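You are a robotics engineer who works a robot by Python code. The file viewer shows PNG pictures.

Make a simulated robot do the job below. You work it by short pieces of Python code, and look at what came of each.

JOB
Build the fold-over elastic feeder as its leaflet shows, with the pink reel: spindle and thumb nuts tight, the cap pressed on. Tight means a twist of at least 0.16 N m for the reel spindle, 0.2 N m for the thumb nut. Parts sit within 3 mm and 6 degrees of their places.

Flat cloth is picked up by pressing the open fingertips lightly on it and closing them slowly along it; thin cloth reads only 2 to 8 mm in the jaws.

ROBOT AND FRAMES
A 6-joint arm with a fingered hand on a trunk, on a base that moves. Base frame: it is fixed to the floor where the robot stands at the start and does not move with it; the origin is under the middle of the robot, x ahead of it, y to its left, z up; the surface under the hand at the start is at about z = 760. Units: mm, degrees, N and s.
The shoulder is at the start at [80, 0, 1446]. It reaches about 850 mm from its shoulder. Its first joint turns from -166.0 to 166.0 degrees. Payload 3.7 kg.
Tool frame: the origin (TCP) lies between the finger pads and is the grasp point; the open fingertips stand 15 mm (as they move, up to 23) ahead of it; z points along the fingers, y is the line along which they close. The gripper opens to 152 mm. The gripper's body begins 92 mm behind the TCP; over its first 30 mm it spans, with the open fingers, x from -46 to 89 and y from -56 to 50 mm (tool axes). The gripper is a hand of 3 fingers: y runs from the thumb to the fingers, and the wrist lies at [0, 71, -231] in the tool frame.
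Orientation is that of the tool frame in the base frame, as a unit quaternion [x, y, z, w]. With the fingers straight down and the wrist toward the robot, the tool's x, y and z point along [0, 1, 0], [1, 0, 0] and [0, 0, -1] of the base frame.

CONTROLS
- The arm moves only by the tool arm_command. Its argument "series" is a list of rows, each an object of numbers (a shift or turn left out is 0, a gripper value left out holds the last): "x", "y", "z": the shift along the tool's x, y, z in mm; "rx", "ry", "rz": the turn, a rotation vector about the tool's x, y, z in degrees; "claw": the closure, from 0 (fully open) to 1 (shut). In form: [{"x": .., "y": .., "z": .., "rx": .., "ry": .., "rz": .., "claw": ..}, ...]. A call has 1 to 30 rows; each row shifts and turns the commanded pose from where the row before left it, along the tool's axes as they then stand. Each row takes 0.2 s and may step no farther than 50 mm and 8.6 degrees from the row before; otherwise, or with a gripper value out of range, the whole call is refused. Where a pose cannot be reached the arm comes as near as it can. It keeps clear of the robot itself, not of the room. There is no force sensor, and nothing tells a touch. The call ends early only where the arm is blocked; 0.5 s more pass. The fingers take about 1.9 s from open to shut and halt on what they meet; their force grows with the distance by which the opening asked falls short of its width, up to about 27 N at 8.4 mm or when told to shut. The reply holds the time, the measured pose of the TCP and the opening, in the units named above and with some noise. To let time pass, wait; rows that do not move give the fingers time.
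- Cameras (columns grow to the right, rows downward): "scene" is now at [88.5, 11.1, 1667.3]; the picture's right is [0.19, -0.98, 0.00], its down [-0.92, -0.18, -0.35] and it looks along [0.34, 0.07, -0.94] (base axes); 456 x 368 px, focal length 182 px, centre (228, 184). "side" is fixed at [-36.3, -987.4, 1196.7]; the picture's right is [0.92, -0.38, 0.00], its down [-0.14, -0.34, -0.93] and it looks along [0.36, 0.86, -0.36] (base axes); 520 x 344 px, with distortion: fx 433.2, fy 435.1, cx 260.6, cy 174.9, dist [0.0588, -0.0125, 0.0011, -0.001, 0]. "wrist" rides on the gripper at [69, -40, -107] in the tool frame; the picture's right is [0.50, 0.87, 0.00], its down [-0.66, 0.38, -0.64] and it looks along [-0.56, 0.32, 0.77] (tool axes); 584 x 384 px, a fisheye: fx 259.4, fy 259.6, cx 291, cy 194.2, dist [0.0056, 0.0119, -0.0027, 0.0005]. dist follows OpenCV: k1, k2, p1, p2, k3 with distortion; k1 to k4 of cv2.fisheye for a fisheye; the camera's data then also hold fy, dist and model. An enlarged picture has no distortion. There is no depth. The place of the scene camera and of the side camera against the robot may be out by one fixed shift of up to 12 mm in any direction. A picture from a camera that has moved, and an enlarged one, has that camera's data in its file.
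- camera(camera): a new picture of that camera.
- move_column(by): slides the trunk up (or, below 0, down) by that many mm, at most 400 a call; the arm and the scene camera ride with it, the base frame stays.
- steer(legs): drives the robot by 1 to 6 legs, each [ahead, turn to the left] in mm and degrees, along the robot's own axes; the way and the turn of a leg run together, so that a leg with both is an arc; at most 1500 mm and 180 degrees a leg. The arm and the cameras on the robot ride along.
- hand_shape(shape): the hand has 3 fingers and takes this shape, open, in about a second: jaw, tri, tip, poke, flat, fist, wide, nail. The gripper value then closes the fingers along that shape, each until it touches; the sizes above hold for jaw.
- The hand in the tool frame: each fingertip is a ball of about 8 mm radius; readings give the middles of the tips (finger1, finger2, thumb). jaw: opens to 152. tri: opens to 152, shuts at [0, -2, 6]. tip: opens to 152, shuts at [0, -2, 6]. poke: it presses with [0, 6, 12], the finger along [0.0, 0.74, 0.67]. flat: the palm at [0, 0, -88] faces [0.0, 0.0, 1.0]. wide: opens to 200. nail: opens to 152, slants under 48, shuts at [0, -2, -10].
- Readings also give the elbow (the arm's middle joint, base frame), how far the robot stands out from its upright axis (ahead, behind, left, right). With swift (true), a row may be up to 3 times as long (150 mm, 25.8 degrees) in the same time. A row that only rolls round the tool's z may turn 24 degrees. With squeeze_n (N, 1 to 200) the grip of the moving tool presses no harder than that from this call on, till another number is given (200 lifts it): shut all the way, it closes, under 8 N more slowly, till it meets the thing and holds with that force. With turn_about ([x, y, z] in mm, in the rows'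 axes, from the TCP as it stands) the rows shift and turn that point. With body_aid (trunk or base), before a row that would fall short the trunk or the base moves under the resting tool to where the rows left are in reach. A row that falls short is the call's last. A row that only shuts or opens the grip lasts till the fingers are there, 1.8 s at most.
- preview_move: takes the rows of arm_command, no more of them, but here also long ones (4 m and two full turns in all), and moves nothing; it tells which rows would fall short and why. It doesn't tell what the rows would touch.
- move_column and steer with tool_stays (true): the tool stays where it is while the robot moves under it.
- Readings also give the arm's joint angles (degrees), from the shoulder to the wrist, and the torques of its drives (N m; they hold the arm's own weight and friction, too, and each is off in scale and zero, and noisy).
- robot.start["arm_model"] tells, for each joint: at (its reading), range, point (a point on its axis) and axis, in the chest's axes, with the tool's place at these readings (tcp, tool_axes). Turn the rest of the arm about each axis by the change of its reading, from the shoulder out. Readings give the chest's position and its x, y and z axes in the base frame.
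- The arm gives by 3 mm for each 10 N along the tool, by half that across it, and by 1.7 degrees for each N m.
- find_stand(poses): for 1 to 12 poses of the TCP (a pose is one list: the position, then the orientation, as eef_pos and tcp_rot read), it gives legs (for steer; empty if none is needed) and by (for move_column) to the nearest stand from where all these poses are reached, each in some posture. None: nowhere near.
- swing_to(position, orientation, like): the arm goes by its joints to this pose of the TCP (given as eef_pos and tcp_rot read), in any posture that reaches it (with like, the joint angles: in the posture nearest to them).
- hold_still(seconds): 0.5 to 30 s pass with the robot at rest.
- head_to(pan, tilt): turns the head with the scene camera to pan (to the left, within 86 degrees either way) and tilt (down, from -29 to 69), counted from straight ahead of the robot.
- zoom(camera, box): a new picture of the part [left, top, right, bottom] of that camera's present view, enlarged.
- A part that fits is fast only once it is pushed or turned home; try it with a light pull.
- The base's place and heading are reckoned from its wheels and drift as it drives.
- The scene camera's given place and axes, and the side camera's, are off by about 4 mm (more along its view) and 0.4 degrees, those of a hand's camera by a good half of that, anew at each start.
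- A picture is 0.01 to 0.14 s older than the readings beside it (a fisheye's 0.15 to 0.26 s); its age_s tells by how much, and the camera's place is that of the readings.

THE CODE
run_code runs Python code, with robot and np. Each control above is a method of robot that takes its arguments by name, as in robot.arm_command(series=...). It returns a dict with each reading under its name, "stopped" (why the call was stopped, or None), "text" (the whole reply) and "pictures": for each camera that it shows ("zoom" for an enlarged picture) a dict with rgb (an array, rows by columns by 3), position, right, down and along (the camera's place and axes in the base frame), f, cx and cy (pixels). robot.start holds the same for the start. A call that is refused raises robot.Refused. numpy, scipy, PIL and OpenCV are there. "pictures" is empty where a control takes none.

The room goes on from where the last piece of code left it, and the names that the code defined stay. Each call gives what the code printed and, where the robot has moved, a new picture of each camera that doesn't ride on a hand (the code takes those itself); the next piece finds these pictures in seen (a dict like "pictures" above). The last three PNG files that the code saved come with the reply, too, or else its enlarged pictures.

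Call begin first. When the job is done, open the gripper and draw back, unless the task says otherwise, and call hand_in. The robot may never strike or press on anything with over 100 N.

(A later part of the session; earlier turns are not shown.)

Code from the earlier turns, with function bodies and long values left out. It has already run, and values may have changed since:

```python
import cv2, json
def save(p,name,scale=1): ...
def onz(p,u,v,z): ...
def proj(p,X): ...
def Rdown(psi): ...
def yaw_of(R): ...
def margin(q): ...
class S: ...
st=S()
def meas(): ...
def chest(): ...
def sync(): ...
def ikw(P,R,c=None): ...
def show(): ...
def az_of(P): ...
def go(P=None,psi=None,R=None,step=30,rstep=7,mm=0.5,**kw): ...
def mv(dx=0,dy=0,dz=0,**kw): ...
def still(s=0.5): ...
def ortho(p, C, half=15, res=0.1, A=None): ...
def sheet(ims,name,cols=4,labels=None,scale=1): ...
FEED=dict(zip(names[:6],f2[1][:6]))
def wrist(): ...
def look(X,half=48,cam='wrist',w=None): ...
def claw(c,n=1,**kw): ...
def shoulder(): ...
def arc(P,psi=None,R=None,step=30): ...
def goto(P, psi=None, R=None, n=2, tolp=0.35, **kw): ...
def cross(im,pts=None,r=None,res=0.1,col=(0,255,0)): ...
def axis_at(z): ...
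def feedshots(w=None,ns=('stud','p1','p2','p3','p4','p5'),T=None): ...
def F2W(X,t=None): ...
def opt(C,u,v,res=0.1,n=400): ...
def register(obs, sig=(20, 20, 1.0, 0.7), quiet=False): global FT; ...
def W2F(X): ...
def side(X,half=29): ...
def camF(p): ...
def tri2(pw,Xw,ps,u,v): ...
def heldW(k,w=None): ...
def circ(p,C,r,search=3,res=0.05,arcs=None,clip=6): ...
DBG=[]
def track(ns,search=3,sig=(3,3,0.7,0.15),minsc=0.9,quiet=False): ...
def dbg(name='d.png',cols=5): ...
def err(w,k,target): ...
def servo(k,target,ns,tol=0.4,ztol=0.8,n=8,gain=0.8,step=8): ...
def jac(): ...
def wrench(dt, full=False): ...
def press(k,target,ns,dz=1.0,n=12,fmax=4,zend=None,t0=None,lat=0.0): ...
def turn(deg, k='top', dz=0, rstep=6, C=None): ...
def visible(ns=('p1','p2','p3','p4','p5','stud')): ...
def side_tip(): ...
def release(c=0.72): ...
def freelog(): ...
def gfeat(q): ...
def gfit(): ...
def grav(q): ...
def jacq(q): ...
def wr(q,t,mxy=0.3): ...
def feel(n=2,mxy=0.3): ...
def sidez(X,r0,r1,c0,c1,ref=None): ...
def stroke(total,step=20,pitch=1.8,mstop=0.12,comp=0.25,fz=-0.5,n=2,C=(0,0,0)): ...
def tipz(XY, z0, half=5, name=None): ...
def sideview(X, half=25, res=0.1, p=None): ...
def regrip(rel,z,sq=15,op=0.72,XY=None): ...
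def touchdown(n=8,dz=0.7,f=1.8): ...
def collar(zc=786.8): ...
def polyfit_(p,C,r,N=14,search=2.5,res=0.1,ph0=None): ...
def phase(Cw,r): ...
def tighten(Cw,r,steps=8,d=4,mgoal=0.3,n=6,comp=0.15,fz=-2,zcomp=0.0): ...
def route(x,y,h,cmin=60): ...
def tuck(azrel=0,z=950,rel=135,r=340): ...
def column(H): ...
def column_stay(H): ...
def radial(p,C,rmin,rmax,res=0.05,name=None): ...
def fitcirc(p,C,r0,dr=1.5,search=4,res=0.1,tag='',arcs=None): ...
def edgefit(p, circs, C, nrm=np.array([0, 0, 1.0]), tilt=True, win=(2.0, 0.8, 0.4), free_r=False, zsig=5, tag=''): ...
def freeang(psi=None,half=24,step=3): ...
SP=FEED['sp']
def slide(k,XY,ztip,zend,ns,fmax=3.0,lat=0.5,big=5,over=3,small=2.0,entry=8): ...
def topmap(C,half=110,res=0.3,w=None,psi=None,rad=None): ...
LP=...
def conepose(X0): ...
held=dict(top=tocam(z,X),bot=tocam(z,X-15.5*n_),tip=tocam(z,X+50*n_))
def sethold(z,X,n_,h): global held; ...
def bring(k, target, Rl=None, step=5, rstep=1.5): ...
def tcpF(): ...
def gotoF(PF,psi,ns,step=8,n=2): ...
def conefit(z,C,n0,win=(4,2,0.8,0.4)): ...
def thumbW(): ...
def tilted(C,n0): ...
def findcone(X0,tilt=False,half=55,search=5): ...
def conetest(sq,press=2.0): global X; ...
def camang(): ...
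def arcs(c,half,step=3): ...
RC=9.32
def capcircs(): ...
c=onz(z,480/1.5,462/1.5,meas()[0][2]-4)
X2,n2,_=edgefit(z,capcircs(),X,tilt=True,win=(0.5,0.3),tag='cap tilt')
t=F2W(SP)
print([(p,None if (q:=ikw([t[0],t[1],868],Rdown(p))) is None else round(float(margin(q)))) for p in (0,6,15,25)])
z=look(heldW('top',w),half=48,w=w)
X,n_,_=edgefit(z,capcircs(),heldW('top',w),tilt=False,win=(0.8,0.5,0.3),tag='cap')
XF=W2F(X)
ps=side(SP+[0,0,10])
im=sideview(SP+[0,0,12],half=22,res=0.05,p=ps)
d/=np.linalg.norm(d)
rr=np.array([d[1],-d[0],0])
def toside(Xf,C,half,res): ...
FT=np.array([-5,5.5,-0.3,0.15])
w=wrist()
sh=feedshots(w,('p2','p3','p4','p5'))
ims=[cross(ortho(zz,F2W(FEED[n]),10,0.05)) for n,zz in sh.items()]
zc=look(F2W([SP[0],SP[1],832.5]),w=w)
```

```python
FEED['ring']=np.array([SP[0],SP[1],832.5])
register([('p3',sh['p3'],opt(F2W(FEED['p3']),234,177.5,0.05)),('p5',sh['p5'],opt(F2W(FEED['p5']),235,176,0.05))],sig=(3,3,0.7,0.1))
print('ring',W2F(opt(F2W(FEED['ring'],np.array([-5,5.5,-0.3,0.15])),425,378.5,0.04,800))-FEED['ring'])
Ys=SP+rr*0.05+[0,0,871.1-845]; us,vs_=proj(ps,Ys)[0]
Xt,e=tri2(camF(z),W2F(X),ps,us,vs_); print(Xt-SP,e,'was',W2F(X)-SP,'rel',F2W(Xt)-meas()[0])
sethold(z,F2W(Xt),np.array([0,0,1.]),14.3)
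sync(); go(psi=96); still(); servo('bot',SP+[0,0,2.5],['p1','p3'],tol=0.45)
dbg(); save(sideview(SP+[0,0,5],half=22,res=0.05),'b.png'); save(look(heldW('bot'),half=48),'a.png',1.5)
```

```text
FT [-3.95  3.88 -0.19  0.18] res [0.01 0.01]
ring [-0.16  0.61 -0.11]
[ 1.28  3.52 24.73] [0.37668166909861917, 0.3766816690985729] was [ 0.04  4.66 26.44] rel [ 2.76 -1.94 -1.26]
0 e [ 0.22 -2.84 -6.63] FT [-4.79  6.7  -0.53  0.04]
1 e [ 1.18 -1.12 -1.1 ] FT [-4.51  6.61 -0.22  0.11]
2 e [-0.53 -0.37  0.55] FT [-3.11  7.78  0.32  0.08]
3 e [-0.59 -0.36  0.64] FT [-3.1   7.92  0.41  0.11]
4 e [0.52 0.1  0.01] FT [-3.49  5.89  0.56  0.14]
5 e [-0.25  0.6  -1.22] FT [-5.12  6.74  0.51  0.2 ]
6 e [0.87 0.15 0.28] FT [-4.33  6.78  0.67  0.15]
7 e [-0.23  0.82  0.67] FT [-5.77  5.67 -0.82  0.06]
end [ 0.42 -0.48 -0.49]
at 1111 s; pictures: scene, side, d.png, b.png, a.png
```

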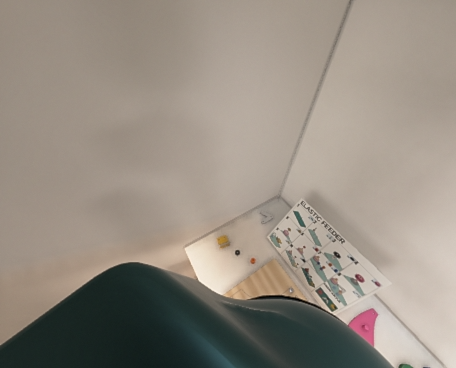

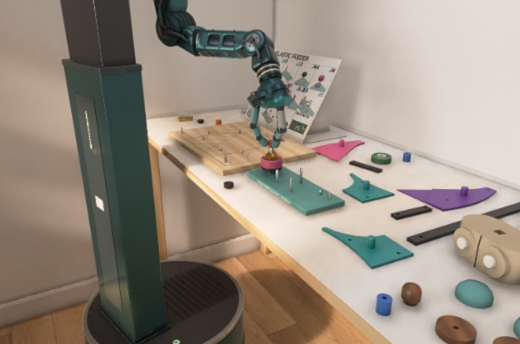

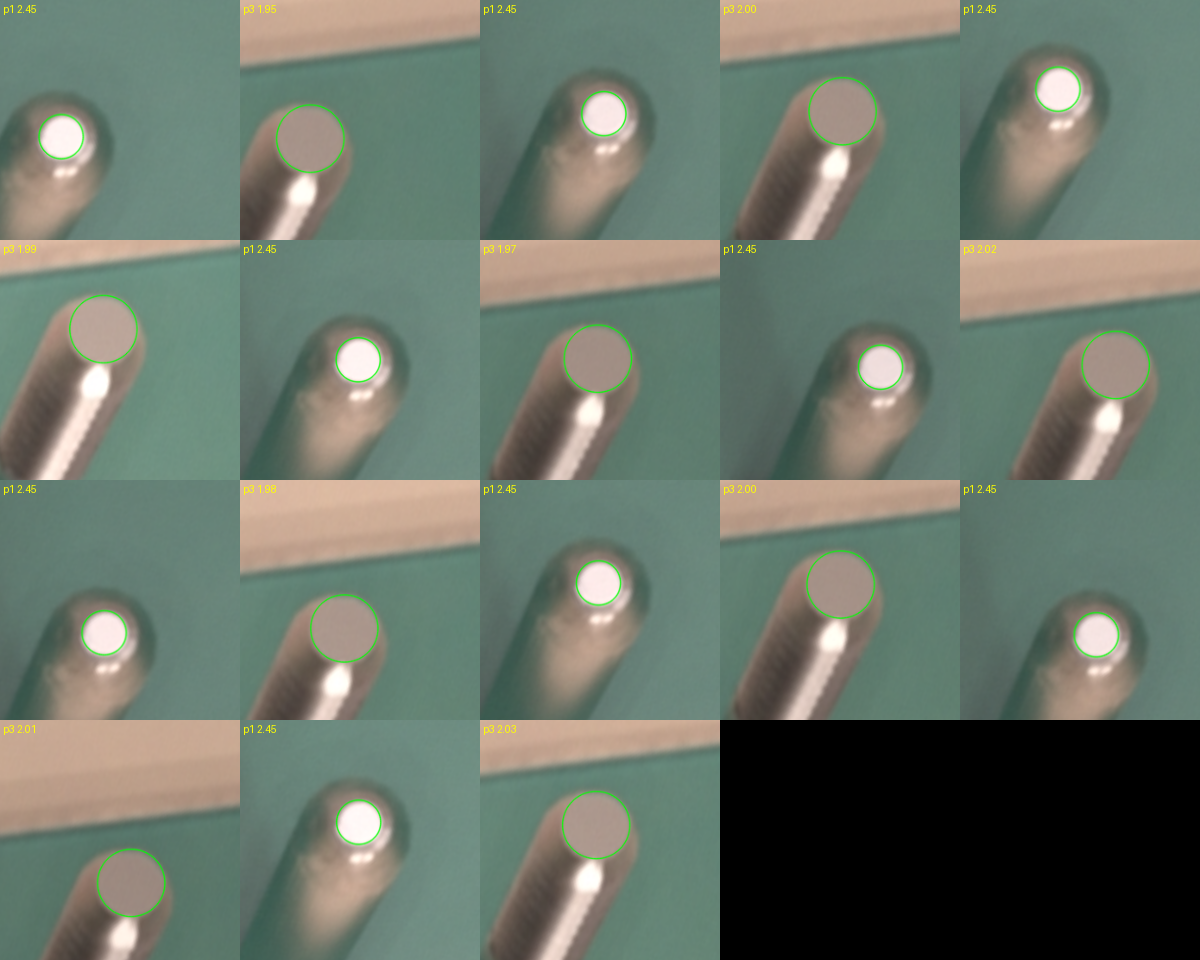

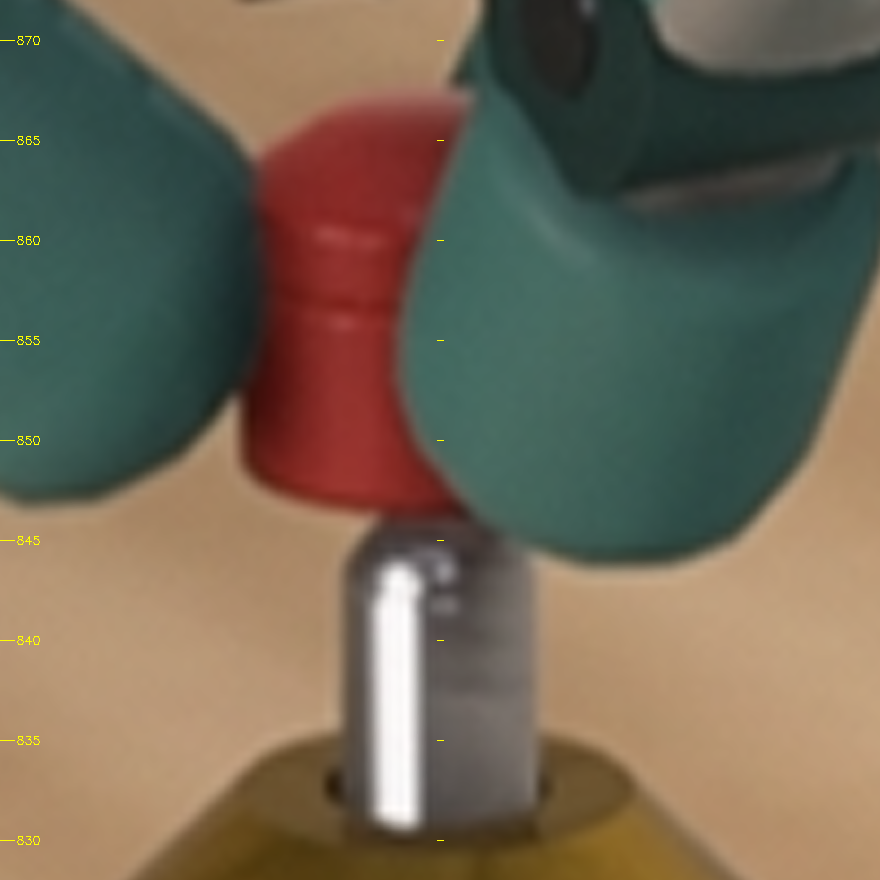

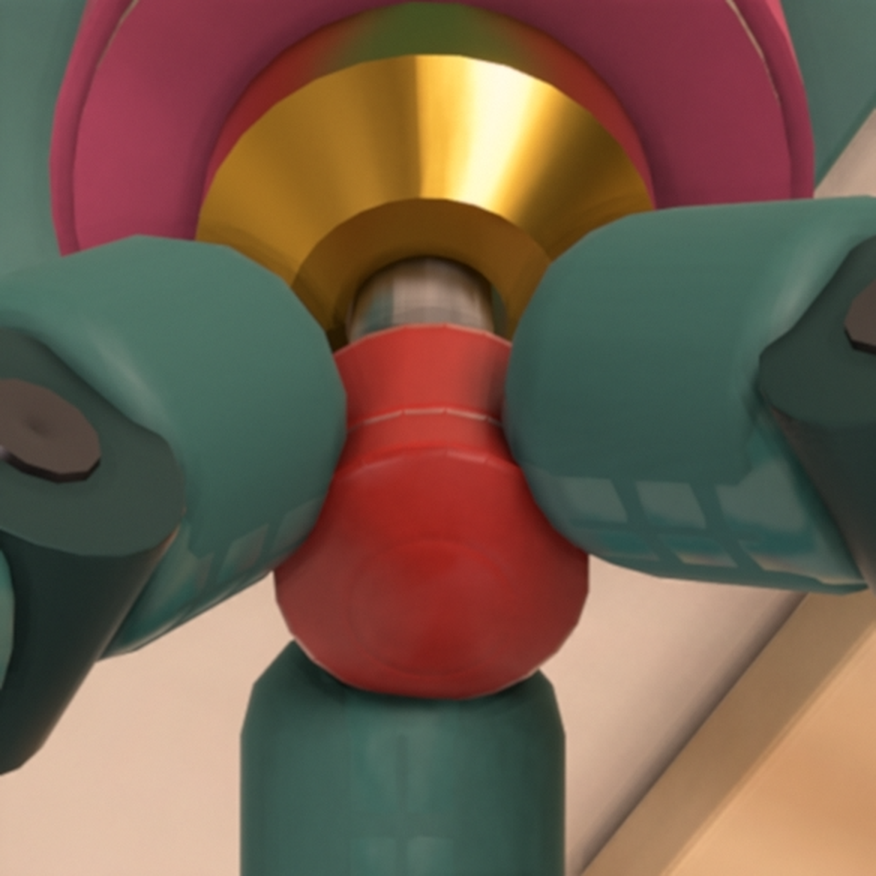

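```python
claw(1,1,squeeze_n=20); W0=feel(3); w=track(['p1','p3'],quiet=True); e=err(w,'bot',SP); ims=[]
for i in range(22):
    mv(e[0]*0.4,e[1]*0.4,-1.2); W=feel(2)-W0; w=track(['p1','p3'],quiet=True); e=err(w,'bot',SP)
    print(i,'depth %.1f'%e[2],'e',e[:2],'F',W[:3],st.last['opening'])
    if -W[2]>10 or np.linalg.norm(W[:2])>7 or e[2]>11.5: break
DBG.clear(); save(sideview(SP+[0,0,0],half=22,res=0.05),'b.png'); save(look(heldW('bot'),half=48),'a.png',1.5)
```

```text
0 depth -1.5 e [-0.28 -0.18] F [ 0.    0.13 -0.13] 14.4
1 depth 0.1 e [-0.29 -0.26] F [ 0.26 -0.24 -0.31] 14.4
2 depth 1.2 e [-0.32 -0.16] F [-0.08 -0.05 -0.  ] 14.7
3 depth 2.4 e [-0.43 -0.02] F [-0.11 -0.12 -0.42] 14.6
4 depth 3.7 e [-0.34  0.01] F [-0.02  0.1  -0.03] 14.6
5 depth 4.9 e [-0.45  0.16] F [-0.02  0.01  0.13] 14.6
6 depth 5.5 e [0.2  0.01] F [-0.24 -0.14  0.05] 14.6
7 depth 6.7 e [0.06 0.14] F [-0.12 -0.37 -0.23] 14.6
8 depth 8.2 e [ 0.15 -0.54] F [-0.79  0.95 -0.5 ] 14.6
9 depth 9.2 e [ 0.19 -0.39] F [-0.15  0.3  -0.65] 14.6
10 depth 10.7 e [-0.02 -0.17] F [-0.25 -0.    0.3 ] 14.6
11 depth 10.8 e [ 0.08 -0.22] F [ 0.71 -1.28 -2.74] 15.4
12 depth 12.0 e [ 0.11 -0.22] F [-0.15 -0.32 -1.92] 15.3
at 1135 s; pictures: scene, side, b.png, a.png
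```

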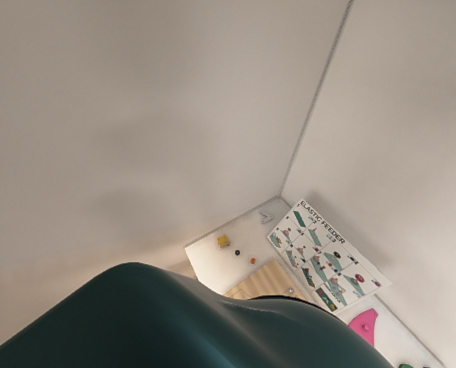

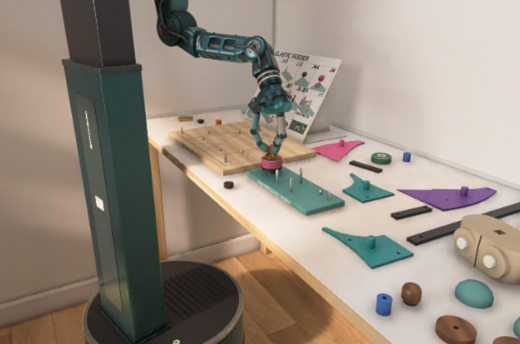

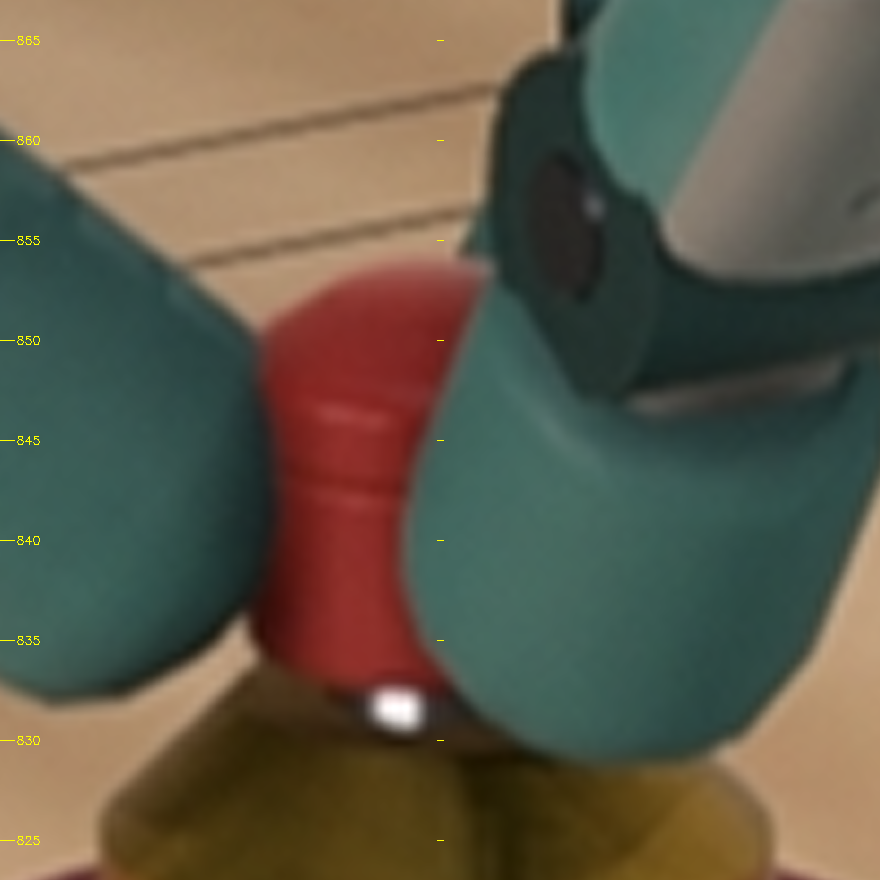

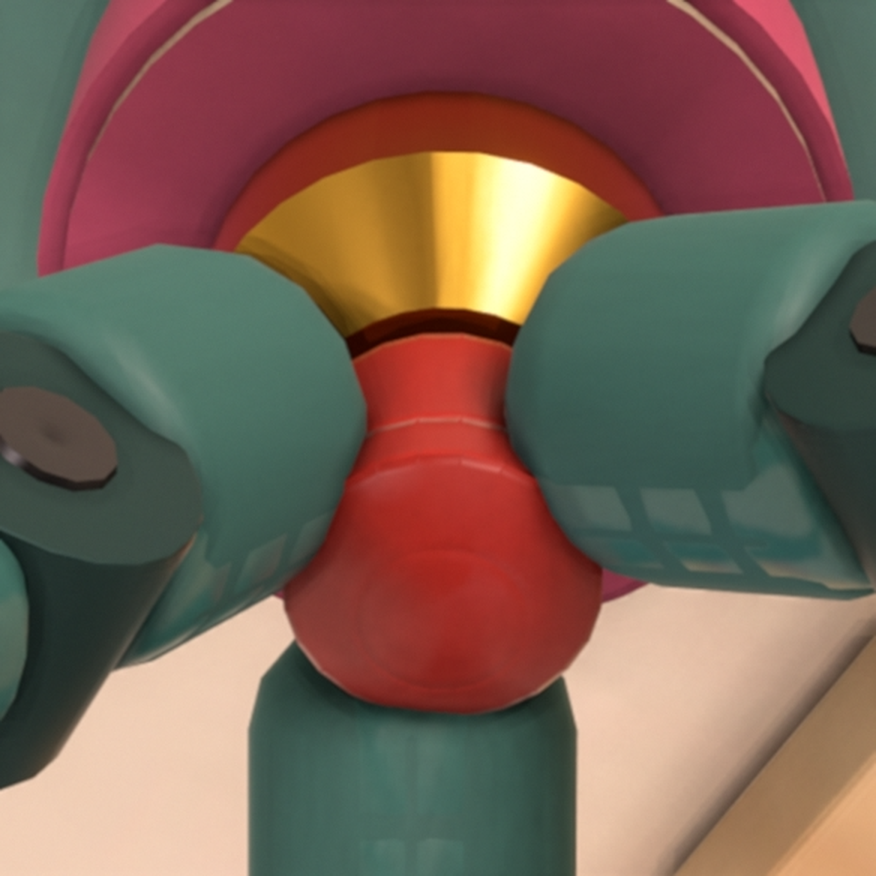

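```python
release(0.74); still(); im0=sideview(SP+[0,0,0],half=22,res=0.07)
mv(dz=32,step=8); claw(1,2,squeeze_n=200); still(); print(st.last['opening'],st.last['fingertips'])
w=track(['p1','p3'],quiet=True)
# the fingers meet about 2 mm off the camera-derived axis: aim their meeting point at the spindle
offc=heldW('top',w)-meas()[0]; t=F2W(SP); d=t-meas()[0]-offc*0.7; mv(d[0],d[1],0); still(); mv(dz=876-tcpF()[2],step=4); still()
im1=sideview(SP+[0,0,10],half=22,res=0.07); W0=feel(3); print(tcpF())
for i in range(22):
    mv(dz=-1.2); W=feel(2)-W0; print(i,'z %.1f'%tcpF()[2],'F',W[:3],st.last['opening'],np.array(st.last['fingertips'])[:,2])
    if -W[2]>12 or np.linalg.norm(W[:2])>7 or st.last['opening']>5: break
DBG.clear(); sheet([im0,im1,sideview(SP+[0,0,0],half=22,res=0.07)],'b.png',cols=3)
```

```text
0.1 [[5.8, 3.0, 5.2], [-6.0, 3.2, 5.9], [0.6, -5.3, 5.5]]
[409.17  -1.09 876.17]
0 z 874.8 F [-0.19  0.5   0.15] 0.1 [5.2 5.9 5.5]
1 z 874.3 F [-0.2  -0.16 -0.33] 0.1 [5.2 5.9 5.5]
2 z 873.1 F [0.07 0.58 0.06] 0.1 [5.2 5.9 5.5]
3 z 872.0 F [-0.25  0.38  0.46] 0.1 [5.2 5.9 5.5]
4 z 870.7 F [-0.11  0.38  0.05] 0.1 [5.2 5.9 5.5]
5 z 869.7 F [ 0.11  0.28 -0.13] 0.1 [5.2 5.9 5.5]
6 z 868.9 F [-0.89  0.06 -0.56] 0.1 [5.2 5.9 5.5]
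7 z 868.5 F [-0.29 -1.61 -5.06] 0.1 [5.2 5.9 5.5]
8 z 868.3 F [-0.   -1.26 -6.47] 0.1 [5.2 5.9 5.5]
9 z 868.2 F [ 0.93 -2.59 -9.52] 0.1 [5.2 5.9 7. ]
10 z 868.2 F [ 2.1  -2.84 -9.62] 0.1 [5.2 5.9 7. ]
11 z 868.1 F [  1.33  -3.1  -13.05] 0.1 [5.2 4.7 7. ]
at 1163 s; pictures: scene, side, b.png
```

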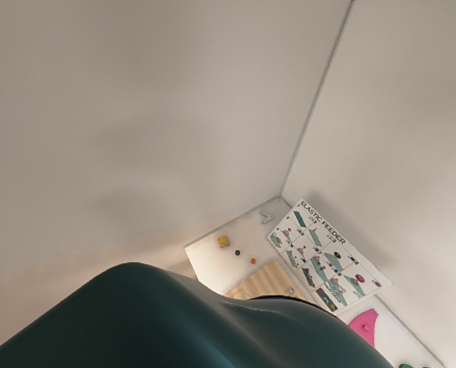

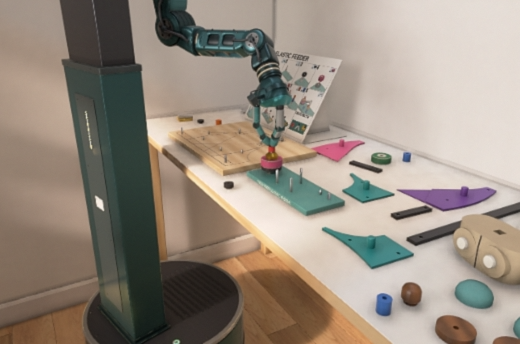

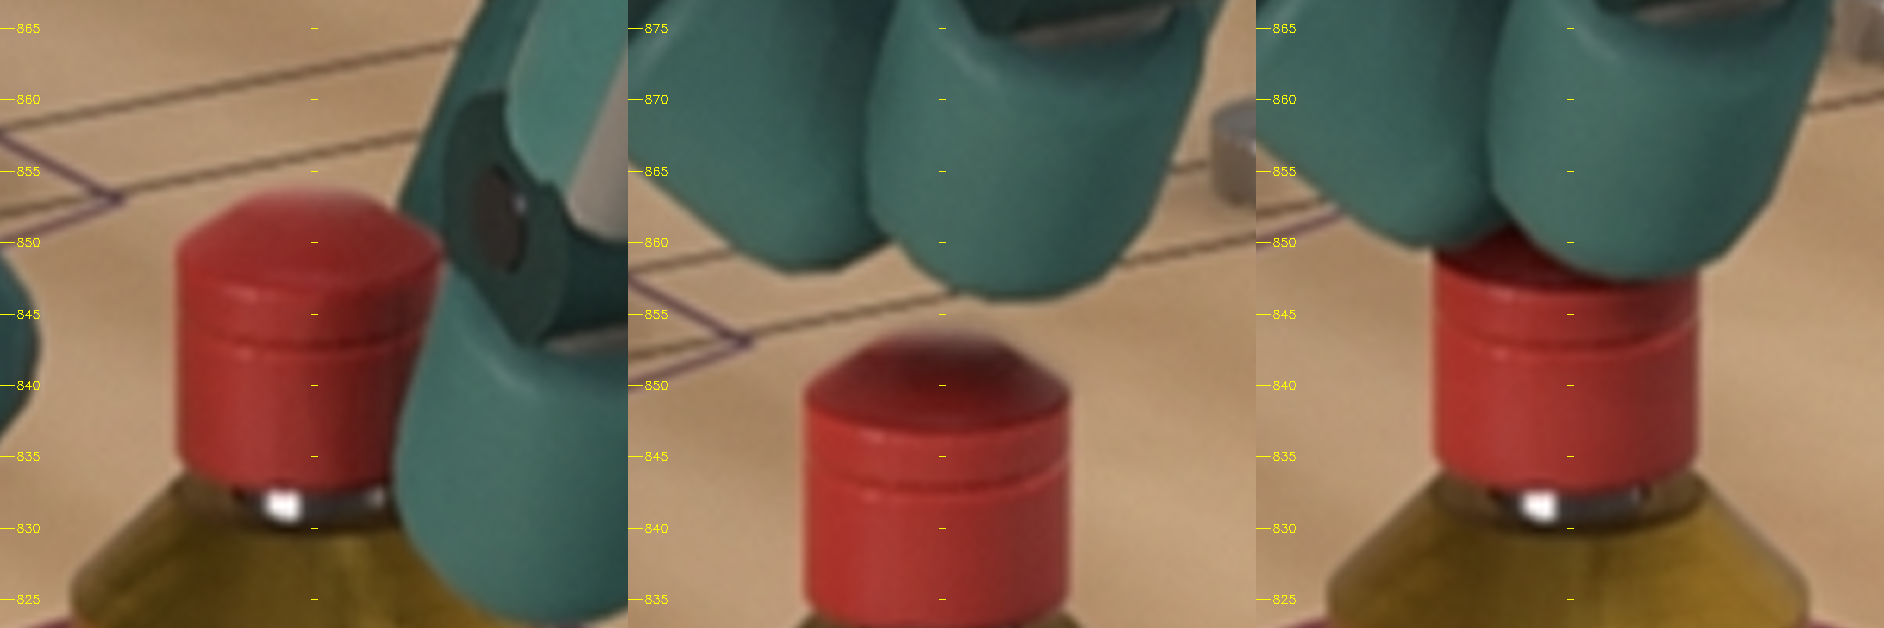

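```python
def capz():
    p=side(SP); im=sideview(SP,half=22,res=0.05,p=p).astype(float); col=im[:,470:520].mean(1); red=col[:,0]-col[:,1]
    zs=845-(np.arange(880)-439.5)*0.05; g=np.gradient(cv2.GaussianBlur(red[:,None],(0,0),4)[:,0]); m=(zs<836)&(zs>826); return zs[m][g[m].argmin()]
print(capz())
for i in range(14):
    mv(-W[0]*0.1,-W[1]*0.1,-1.2); W=feel(2)-W0; print(i,'z %.1f'%tcpF()[2],'F',W[:3],st.last['opening'],'cap %.2f'%capz())
    if -W[2]>30 or np.linalg.norm(W[:2])>10 or st.last['opening']>5: break
save(sideview(SP+[0,0,0],half=22,res=0.05),'b.png')
```

```text
832.625
0 z 867.3 F [  1.33  -3.57 -15.76] 0.1 cap 832.67
time_s: 1164.7
eef_pos: [403.2, 7.6, 866.9]
tcp_rot: [-0.053, 0.999, -0.005, 0.003]
opening: 0.1
shape: tri
fingertips: [[5.8, 3.0, 5.2], [-5.2, 3.0, 4.7], [-0.2, -4.5, 7.0]]
joint angles: [71.7, 0.6, 0.0, 89.8, -24.5, -57.0, -140.0]
joint torques: [0.22, 1.82, -0.48, 0.47, 0.37, 0.54, 0.4]
elbow: [230.7, 281.3, 1130.1]
joints allow a turn about the tool's z of: [120.0, -20.0]
trunk travel left (down, up): [-831.0, 9.0]
robot x, y, heading: [130.4, 286.4, 20.4]
stands out: [268.0, 268.0, 304.0, 408.0]
chest position: [130.0, 287.4, 1471.1]
chest axes: [[0.9376, 0.3478, 0.0007], [-0.3478, 0.9376, -0.0019], [-0.0013, 0.0016, 1.0]]
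head pan, tilt: [44.9, 50.0]
Traceback (most recent call last):
  File "code93", line 7, in <module>
    mv(-W[0]*0.1,-W[1]*0.1,-1.2); W=feel(2)-W0; print(i,'z %.1f'%tcpF()[2],'F',W[:3],st.last['opening'],'cap %.2f'%capz())
    ~~^^^^^^^^^^^^^^^^^^^^^^^^^^
  File "code7", line 56, in mv
    def mv(dx=0,dy=0,dz=0,**kw): return go(st.P+[dx,dy,dz],**kw)
                                        ~~^^^^^^^^^^^^^^^^^^^^^^
  File "code7", line 55, in go
    return run(plan(P,R,st.P,st.R,step,rstep,dy),mm,**kw)
  File "code22", line 11, in run
    print(r['text']); sync(); raise RuntimeError('stopped/short')
                              ^^^^^^^^^^^^^^^^^^^^^^^^^^^^^^^^^^^
RuntimeError: stopped/short
at 1165 s; pictures: scene, side, 2342_zoom.png, 2347_zoom.png
```

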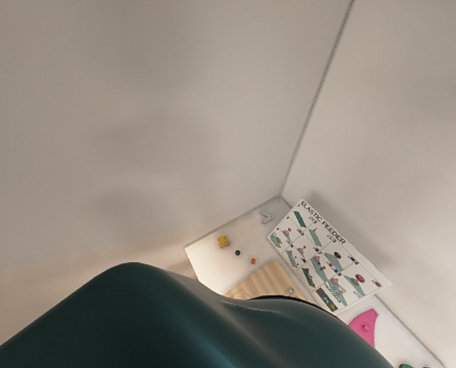

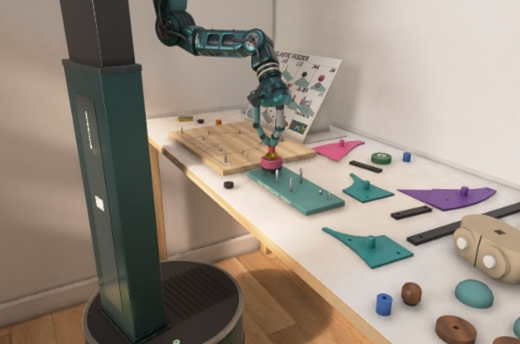

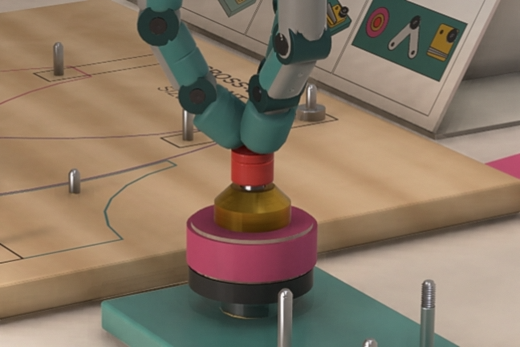

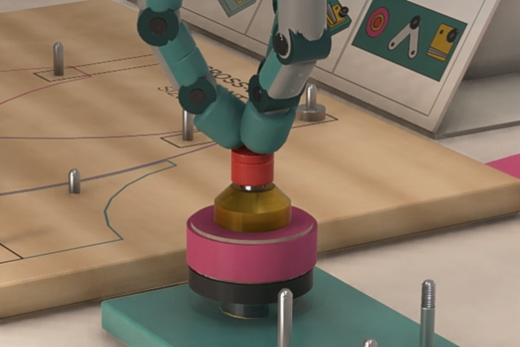

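```python
W=feel(2)-W0; print(W)
for i in range(12):
    mv(-W[0]*0.1,-W[1]*0.1,-1.2,tol=25); W=feel(2)-W0; print(i,'z %.1f'%tcpF()[2],'F',W[:3],st.last['opening'],'cap %.2f'%capz())
    if -W[2]>30 or np.linalg.norm(W[:2])>10 or st.last['opening']>5: break
save(sideview(SP+[0,0,0],half=22,res=0.05),'b.png')
```

```text
[  1.51  -3.78 -17.35   0.11  -0.16   0.08]
0 z 867.2 F [  1.37  -2.19 -19.03] 0.1 cap 832.62
1 z 867.1 F [  1.44  -2.72 -21.45] 0.1 cap 832.62
2 z 867.1 F [  1.67  -2.4  -22.57] 0.1 cap 832.67
3 z 867.0 F [  0.74  -2.96 -26.84] 0.1 cap 832.62
4 z 867.0 F [  1.72  -4.07 -29.9 ] 0.1 cap 832.62
5 z 866.9 F [  2.04  -2.54 -31.1 ] 0.1 cap 832.62
at 1174 s; pictures: scene, side, b.png
```

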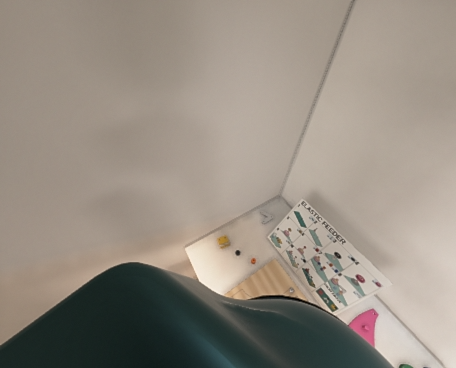

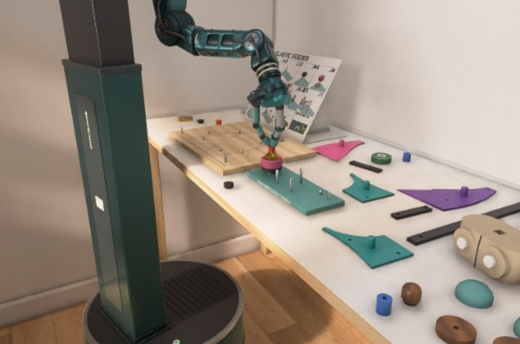

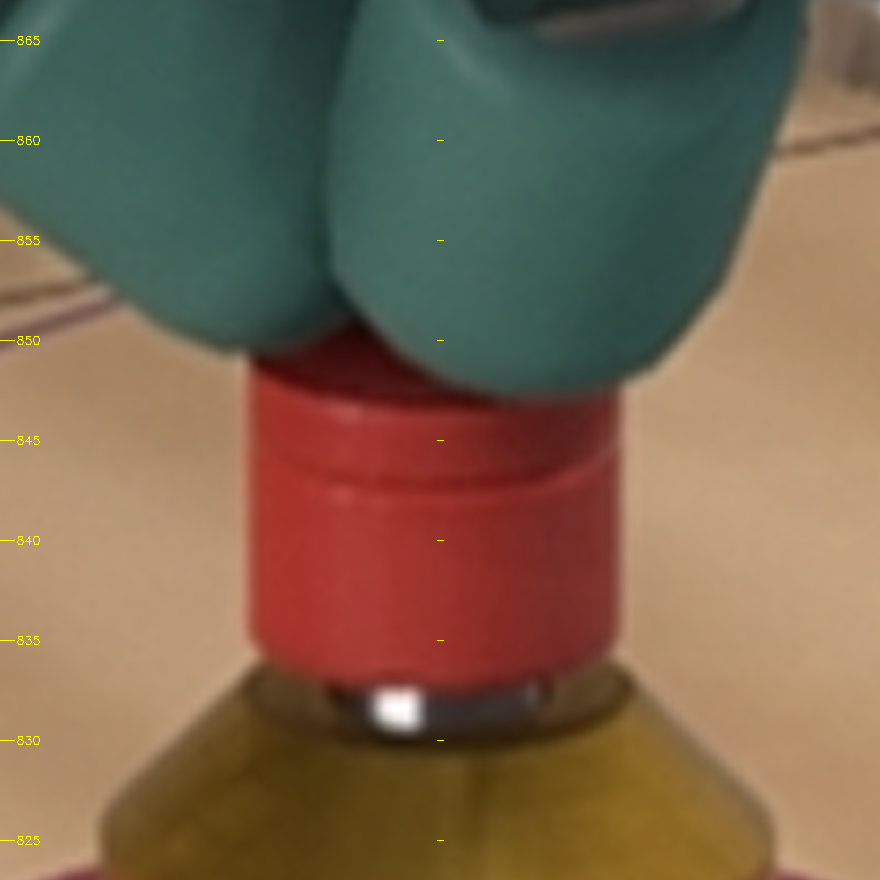

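```python
mv(dz=26,step=5,tol=30); still(); sync(); claw(0.74,2); still(); print(capz())
w=track(['p1','p3'],quiet=True); t=F2W(SP); goto([t[0]-offc[0]*0.7,t[1]-offc[1]*0.7,t[2]+10],psi=96,step=5); W0=feel(3)
claw(1,2,squeeze_n=5); claw(1,1,squeeze_n=10); W=feel(3)-W0; print(st.last['opening'],W[:3],capz())
for i in range(7):
    mv(-W[0]*0.15,-W[1]*0.15,0.8); W=feel(3)-W0; cz=capz(); print(i,'z %.1f'%tcpF()[2],'F',W[:3],st.last['opening'],'cap %.2f'%cz)
    if W[2]>3.0 or cz>833.8: break
DBG.clear(); save(sideview(SP+[0,0,0],half=22,res=0.05),'b.png')
```

```text
832.675
13.2 [0.3  0.83 0.35] 832.775
0 z 855.7 F [-1.41  0.15  4.05] 12.3 cap 832.77
at 1189 s; pictures: scene, side, b.png
```

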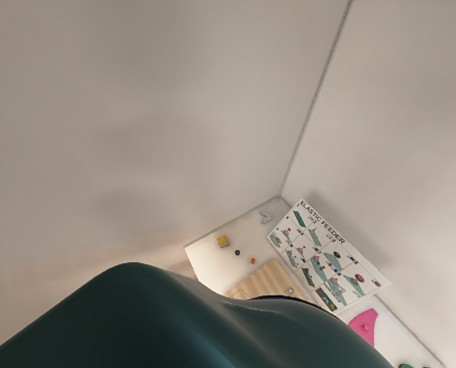

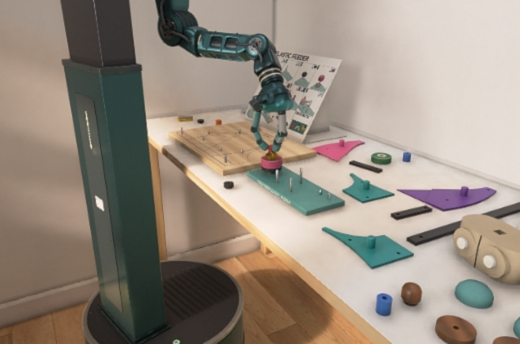

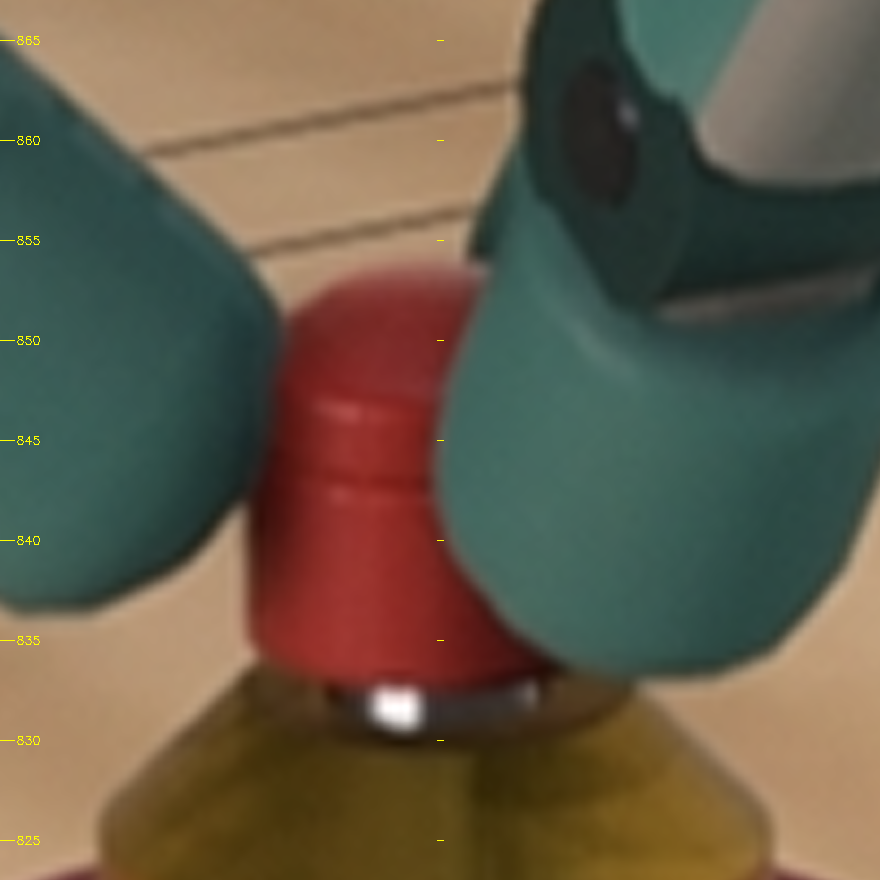

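```python
mv(dz=-1); release(0.74); print(capz()); mv(dz=55,step=10); column(1446); claw(0.7,1)
O=LP['orange']; arc([O[0],O[1],890],psi=az_of(O)+135); goto([O[0],O[1],825],psi=az_of(O)+135,step=15); show()
w=wrist(); z=look(O,half=48,w=w); X,r=fitcirc(z,O,12,0.75,tag='orange'); X2,r2=fitcirc(z,X,3.4,0.6,search=1,res=0.05,tag='hole'); print(X,r,X2,r2)
dbg(); save(z,'a.png',1.5); save(sideview(W2F(X)+[0,0,-10],half=25,res=0.0625),'b.png')
```

```text
832.725
t 1204.7 P [431.6 580.1 825.5] yaw -175.5 err [-0.09  0.93  0.5 ] [-0.08  0.08 -0.08] open 44.3 q [-39.2, 1.6, 0.0, 85.1, -35.2, -65.7, -116.1] chest [131.7, 286.8, 1445.8]
[432.26 579.31 784.  ] 11.4 [432.27 579.3  784.  ] 3.6999999999999993
at 1205 s; pictures: scene, side, d.png, a.png, b.png
```

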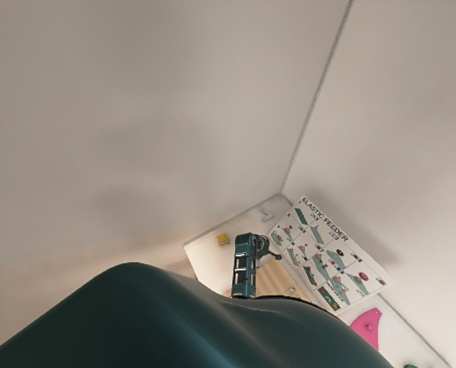

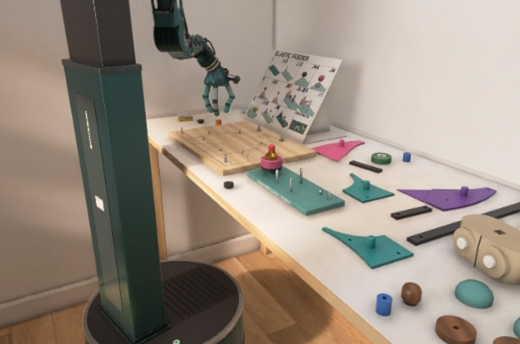

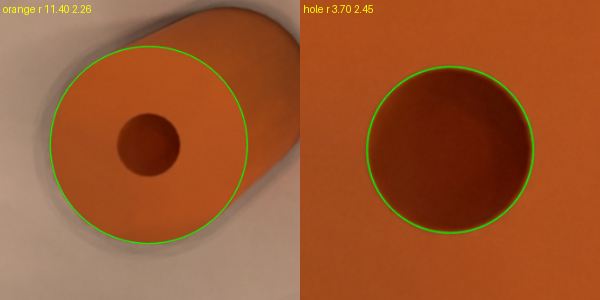

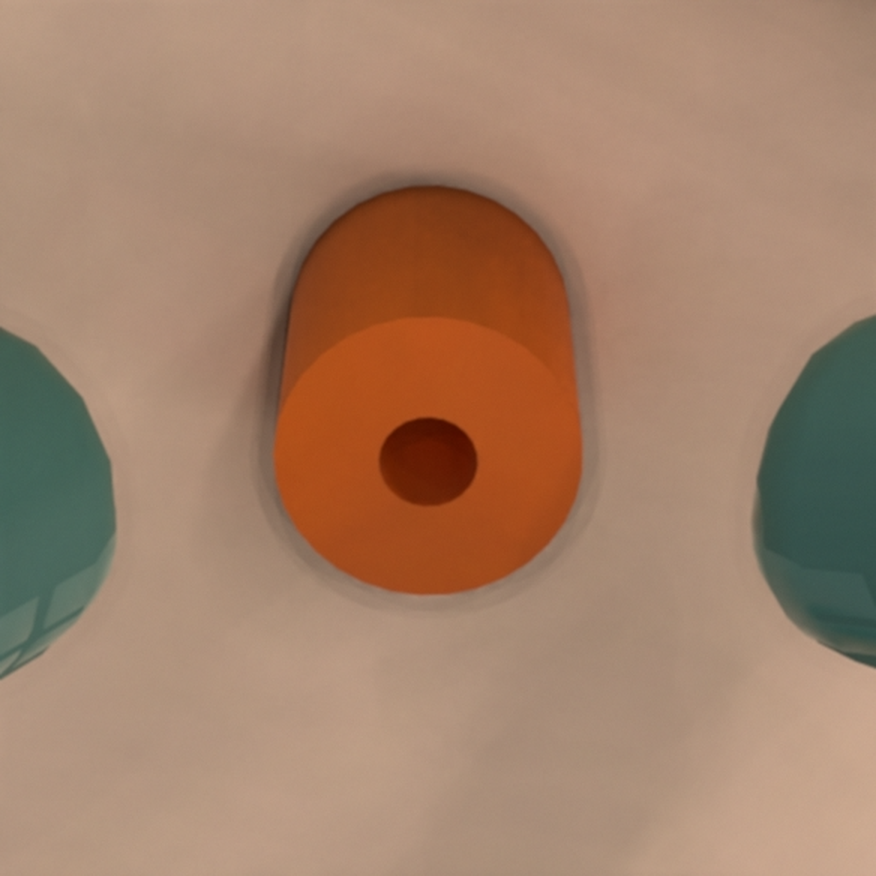

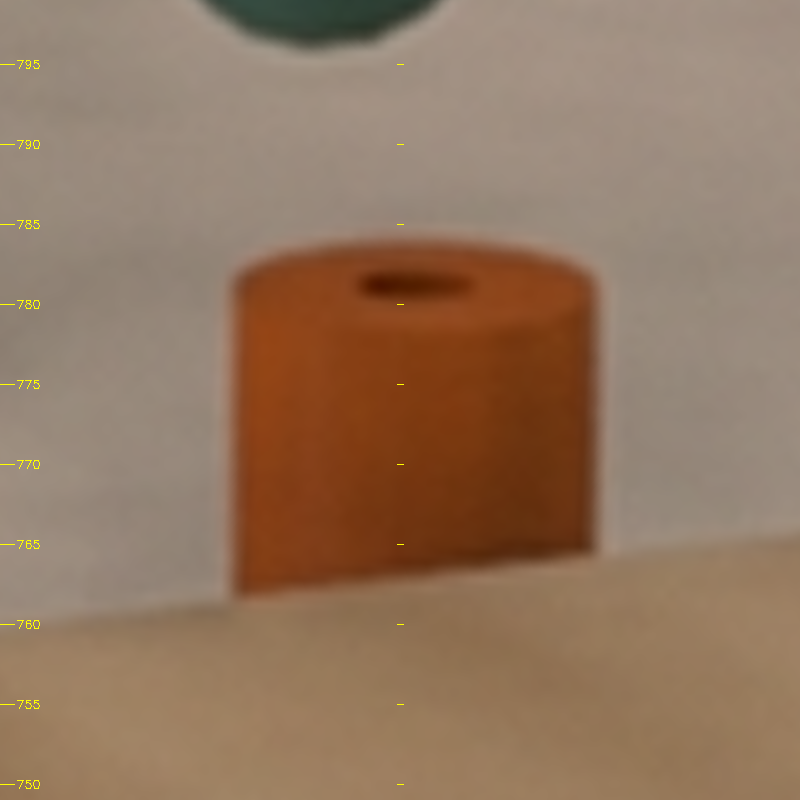

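```python
RR=11.5
for h in (23,24,25):
    edgefit(z,[(RR,0,None),(3.68,0,None),(RR,-h,arcs(camang(),70))],X,tilt=False,win=(0.8,0.4),tag=f'h{h}')
DBG.clear()
def findroller(X0,tilt=False,hold=False,search=5,hh=24):
    z=look(X0,half=48); X,r=fitcirc(z,X0,3.68,0.0,search=search,res=0.08); DBG.pop()
    cs=[(RR,0,freeang(half=22) if hold else None),(3.68,0,None)]
    if tilt: cs.append((RR,-hh,arcs(camang(),22,2)))
    X,n_,_=edgefit(z,cs,X,tilt=tilt,win=(1.0,0.6,0.3),tag='roller'); return z,X,n_
def pickroller(X,psi,op=0.74):
    claw(op,2); goto([X[0],X[1],808],psi=psi,step=10); z,X,n_=findroller(X)
    goto([X[0],X[1],X[2]-3.5],psi=psi,step=6); z,X,n_=findroller(X); e=X-axis_at(X[2]); print('e',e,feel(2)[:3])
    mv(e[0]*0.8,e[1]*0.8,np.clip(X[2]-3.5-meas()[0][2],-1.5,1.5)); claw(1,2,squeeze_n=3); claw(1,2,squeeze_n=9)
    mv(dz=35,step=7); still(); z,X,n_=findroller(axis_at(meas()[0][2]+3.5),True,True); print('rel',X-meas()[0],st.last['opening']); return z,X,n_
z,X,n_=findroller(X); z,X,n_=pickroller(X,160); dbg(cols=4)
```

```text
h23 centre [431.97 579.78 782.99] tilt deg [0. 0.] scale 1.0000 inliers 234 271
h24 centre [431.99 579.74 783.07] tilt deg [0. 0.] scale 1.0000 inliers 280 287
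h25 centre [431.8  580.03 782.47] tilt deg [0. 0.] scale 1.0000 inliers 248 289
roller centre [431.93 579.85 782.86] tilt deg [0. 0.] scale 1.0000 inliers 236 241
roller centre [432.13 581.23 783.73] tilt deg [0. 0.] scale 1.0000 inliers 235 240
roller centre [432.02 579.85 782.87] tilt deg [0. 0.] scale 1.0000 inliers 239 243
e [-0.79 -2.85  0.  ] [-0.07 -0.26 -0.17]
roller centre [434.55 583.44 818.05] tilt deg [-0.27  0.74] scale 1.0000 inliers 220 225
rel [1.45 4.34 3.55] 19.4
at 1217 s; pictures: scene, side
```

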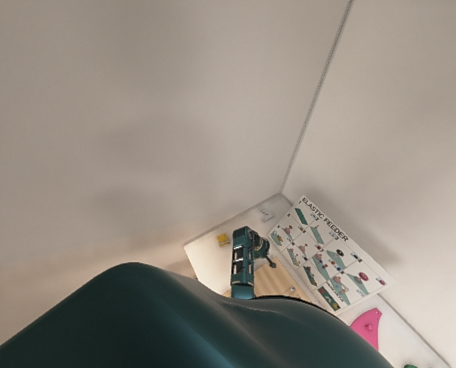

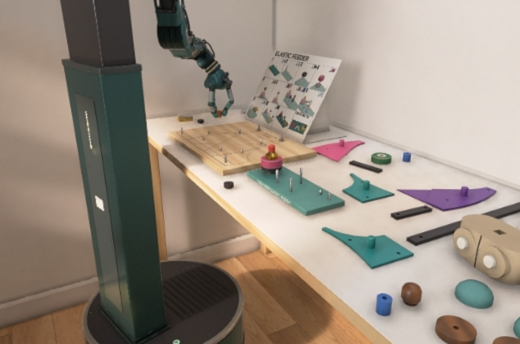

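```python
import inspect
print(z,X,n_)
print(st.P, yaw_of(st.R), FT)
```

```text
{'position': array([447.68, 502.2 , 920.2 ]), 'right': array([-0.98, -0.18, -0.  ]), 'down': array([-0.14,  0.75,  0.64]), 'along': array([-0.11,  0.63, -0.77]), 'f': 1532.1, 'cx': 279.4, 'cy': 367.2, 'age_s': 0.218, 'rgb': array([[[208, 174, 148],
        [207, 174, 148],
        [209, 176, 150],
        ...,
        [194, 160, 138],
        [193, 159, 138],
        [194, 160, 139]],

       [[207, 171, 146],
        [206, 173, 147],
        [206, 173, 146],
        ...,
        [193, 159, 137],
        [191, 157, 136],
        [192, 158, 136]],

       [[206, 171, 146],
        [206, 172, 146],
        [207, 173, 147],
        ...,
        [191, 157, 136],
        [190, 156, 134],
        [190, 156, 134]],

       ...,

       [[188, 157, 134],
        [188, 157, 134],
        [190, 158, 136],
        ...,
        [ 55,  46,  41],
        [ 55,  46,  42],
        [ 54,  45,  41]],

       [[188, 157, 134],
        [189, 158, 135],
        [188, 157, 134],
        ...,
        [ 55,  46,  42],
        [ 55,  47,  43],
        [ 55,  46,  42]],

       [[187, 157, 135],
        [187, 157, 134],
        [190, 160, 136],
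        ...,
        [ 55,  46,  41],
        [ 56,  47,  43],
        [ 54,  46,  42]]], shape=(584, 584, 3), dtype=uint8), 'fixed': True} [434.55 583.44 818.05] [-0.    0.01  1.  ]
[431.49 578.95 814.6 ] 160.0 [-4.39  6.32 -0.06  0.12]
at 1217 s; pictures: none, as the robot has not moved
```

```python
sethold(z,X,n_,24); print(held)
sync(); mv(dz=90,step=15); still(); print(meas()[0], st.last['opening'])
P3=F2W(FEED['p3']); print(P3, shoulder(), az_of(P3), np.linalg.norm((P3-shoulder())[:2]))
for nm in ['p1','p2','p3']:
  Pp=F2W(FEED[nm])
  for psi in (40,66,80,100):
    for zz in (795,870):
        q=ikw(np.r_[Pp[:2],zz],Rdown(psi)); print(nm,psi,zz,None if q is None else round(margin(q),1))
```

```text
{'top': array([ -1.29,  -2.73, 131.13]), 'bot': array([ -1.3 , -18.42, 149.3 ]), 'tip': array([-1.28, 29.96, 93.3 ])}
[434.7 580.4 902.6] 19.9
[439.97 -89.79 816.28] [ 206.71  314.62 1445.8 ] -60.02408668347253 466.8629980970868
p1 40 795 42.6
p1 40 870 28.1
p1 66 795 55.0
p1 66 870 42.8
p1 80 795 50.6
p1 80 870 39.4
p1 100 795 20.8
p1 100 870 14.1
p2 40 795 None
p2 40 870 37.3
p2 66 795 21.2
p2 66 870 50.2
p2 80 795 33.5
p2 80 870 38.7
p2 100 795 20.4
p2 100 870 11.7
p3 40 795 None
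p3 40 870 31.8
p3 66 795 28.4
p3 66 870 44.9
p3 80 795 38.4
p3 80 870 46.2
p3 100 795 31.9
p3 100 870 21.2
at 1219 s; pictures: scene, side
```

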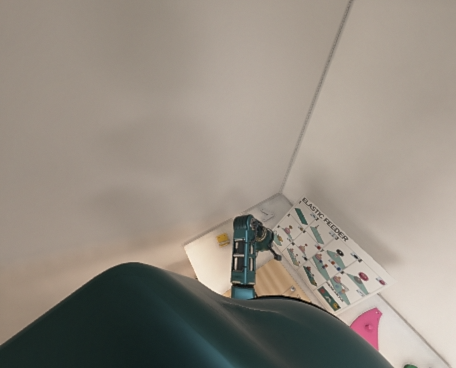

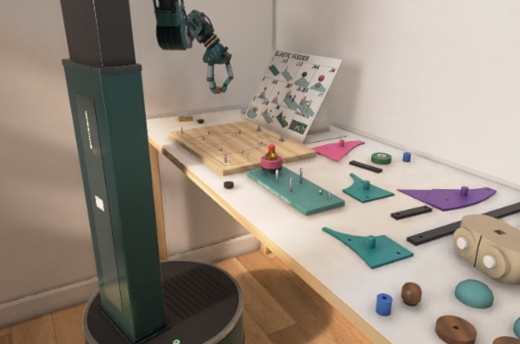

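```python
s=shoulder(); a=-30
arc([s[0]+345*np.cos(np.radians(a)),s[1]+345*np.sin(np.radians(a)),915],psi=a+120,step=25)
arc([P3[0],P3[1],905],psi=66,step=25); still(); print(meas()[0],st.last['opening'])
w=wrist(); save(w['rgb'],'w.png') if False else None
print(visible())
for n in FEED: print(n,proj(w,F2W(FEED[n]))[0])
from PIL import Image
Image.fromarray(w['rgb']).resize((1168,768)).save('w.png')
```

```text
[436.9 -89.7 906.1] 20.0
['p1', 'p2', 'p3', 'p4', 'p5', 'stud']
stud [399.39  80.56]
p1 [329.41  51.94]
p2 [244.5   53.86]
p3 [288.16 113.88]
p4 [204.39 108.23]
p5 [172.4  113.45]
sp [427.55 103.93]
ring [420.67  97.99]
at 1228 s; pictures: scene, side, w.png
```

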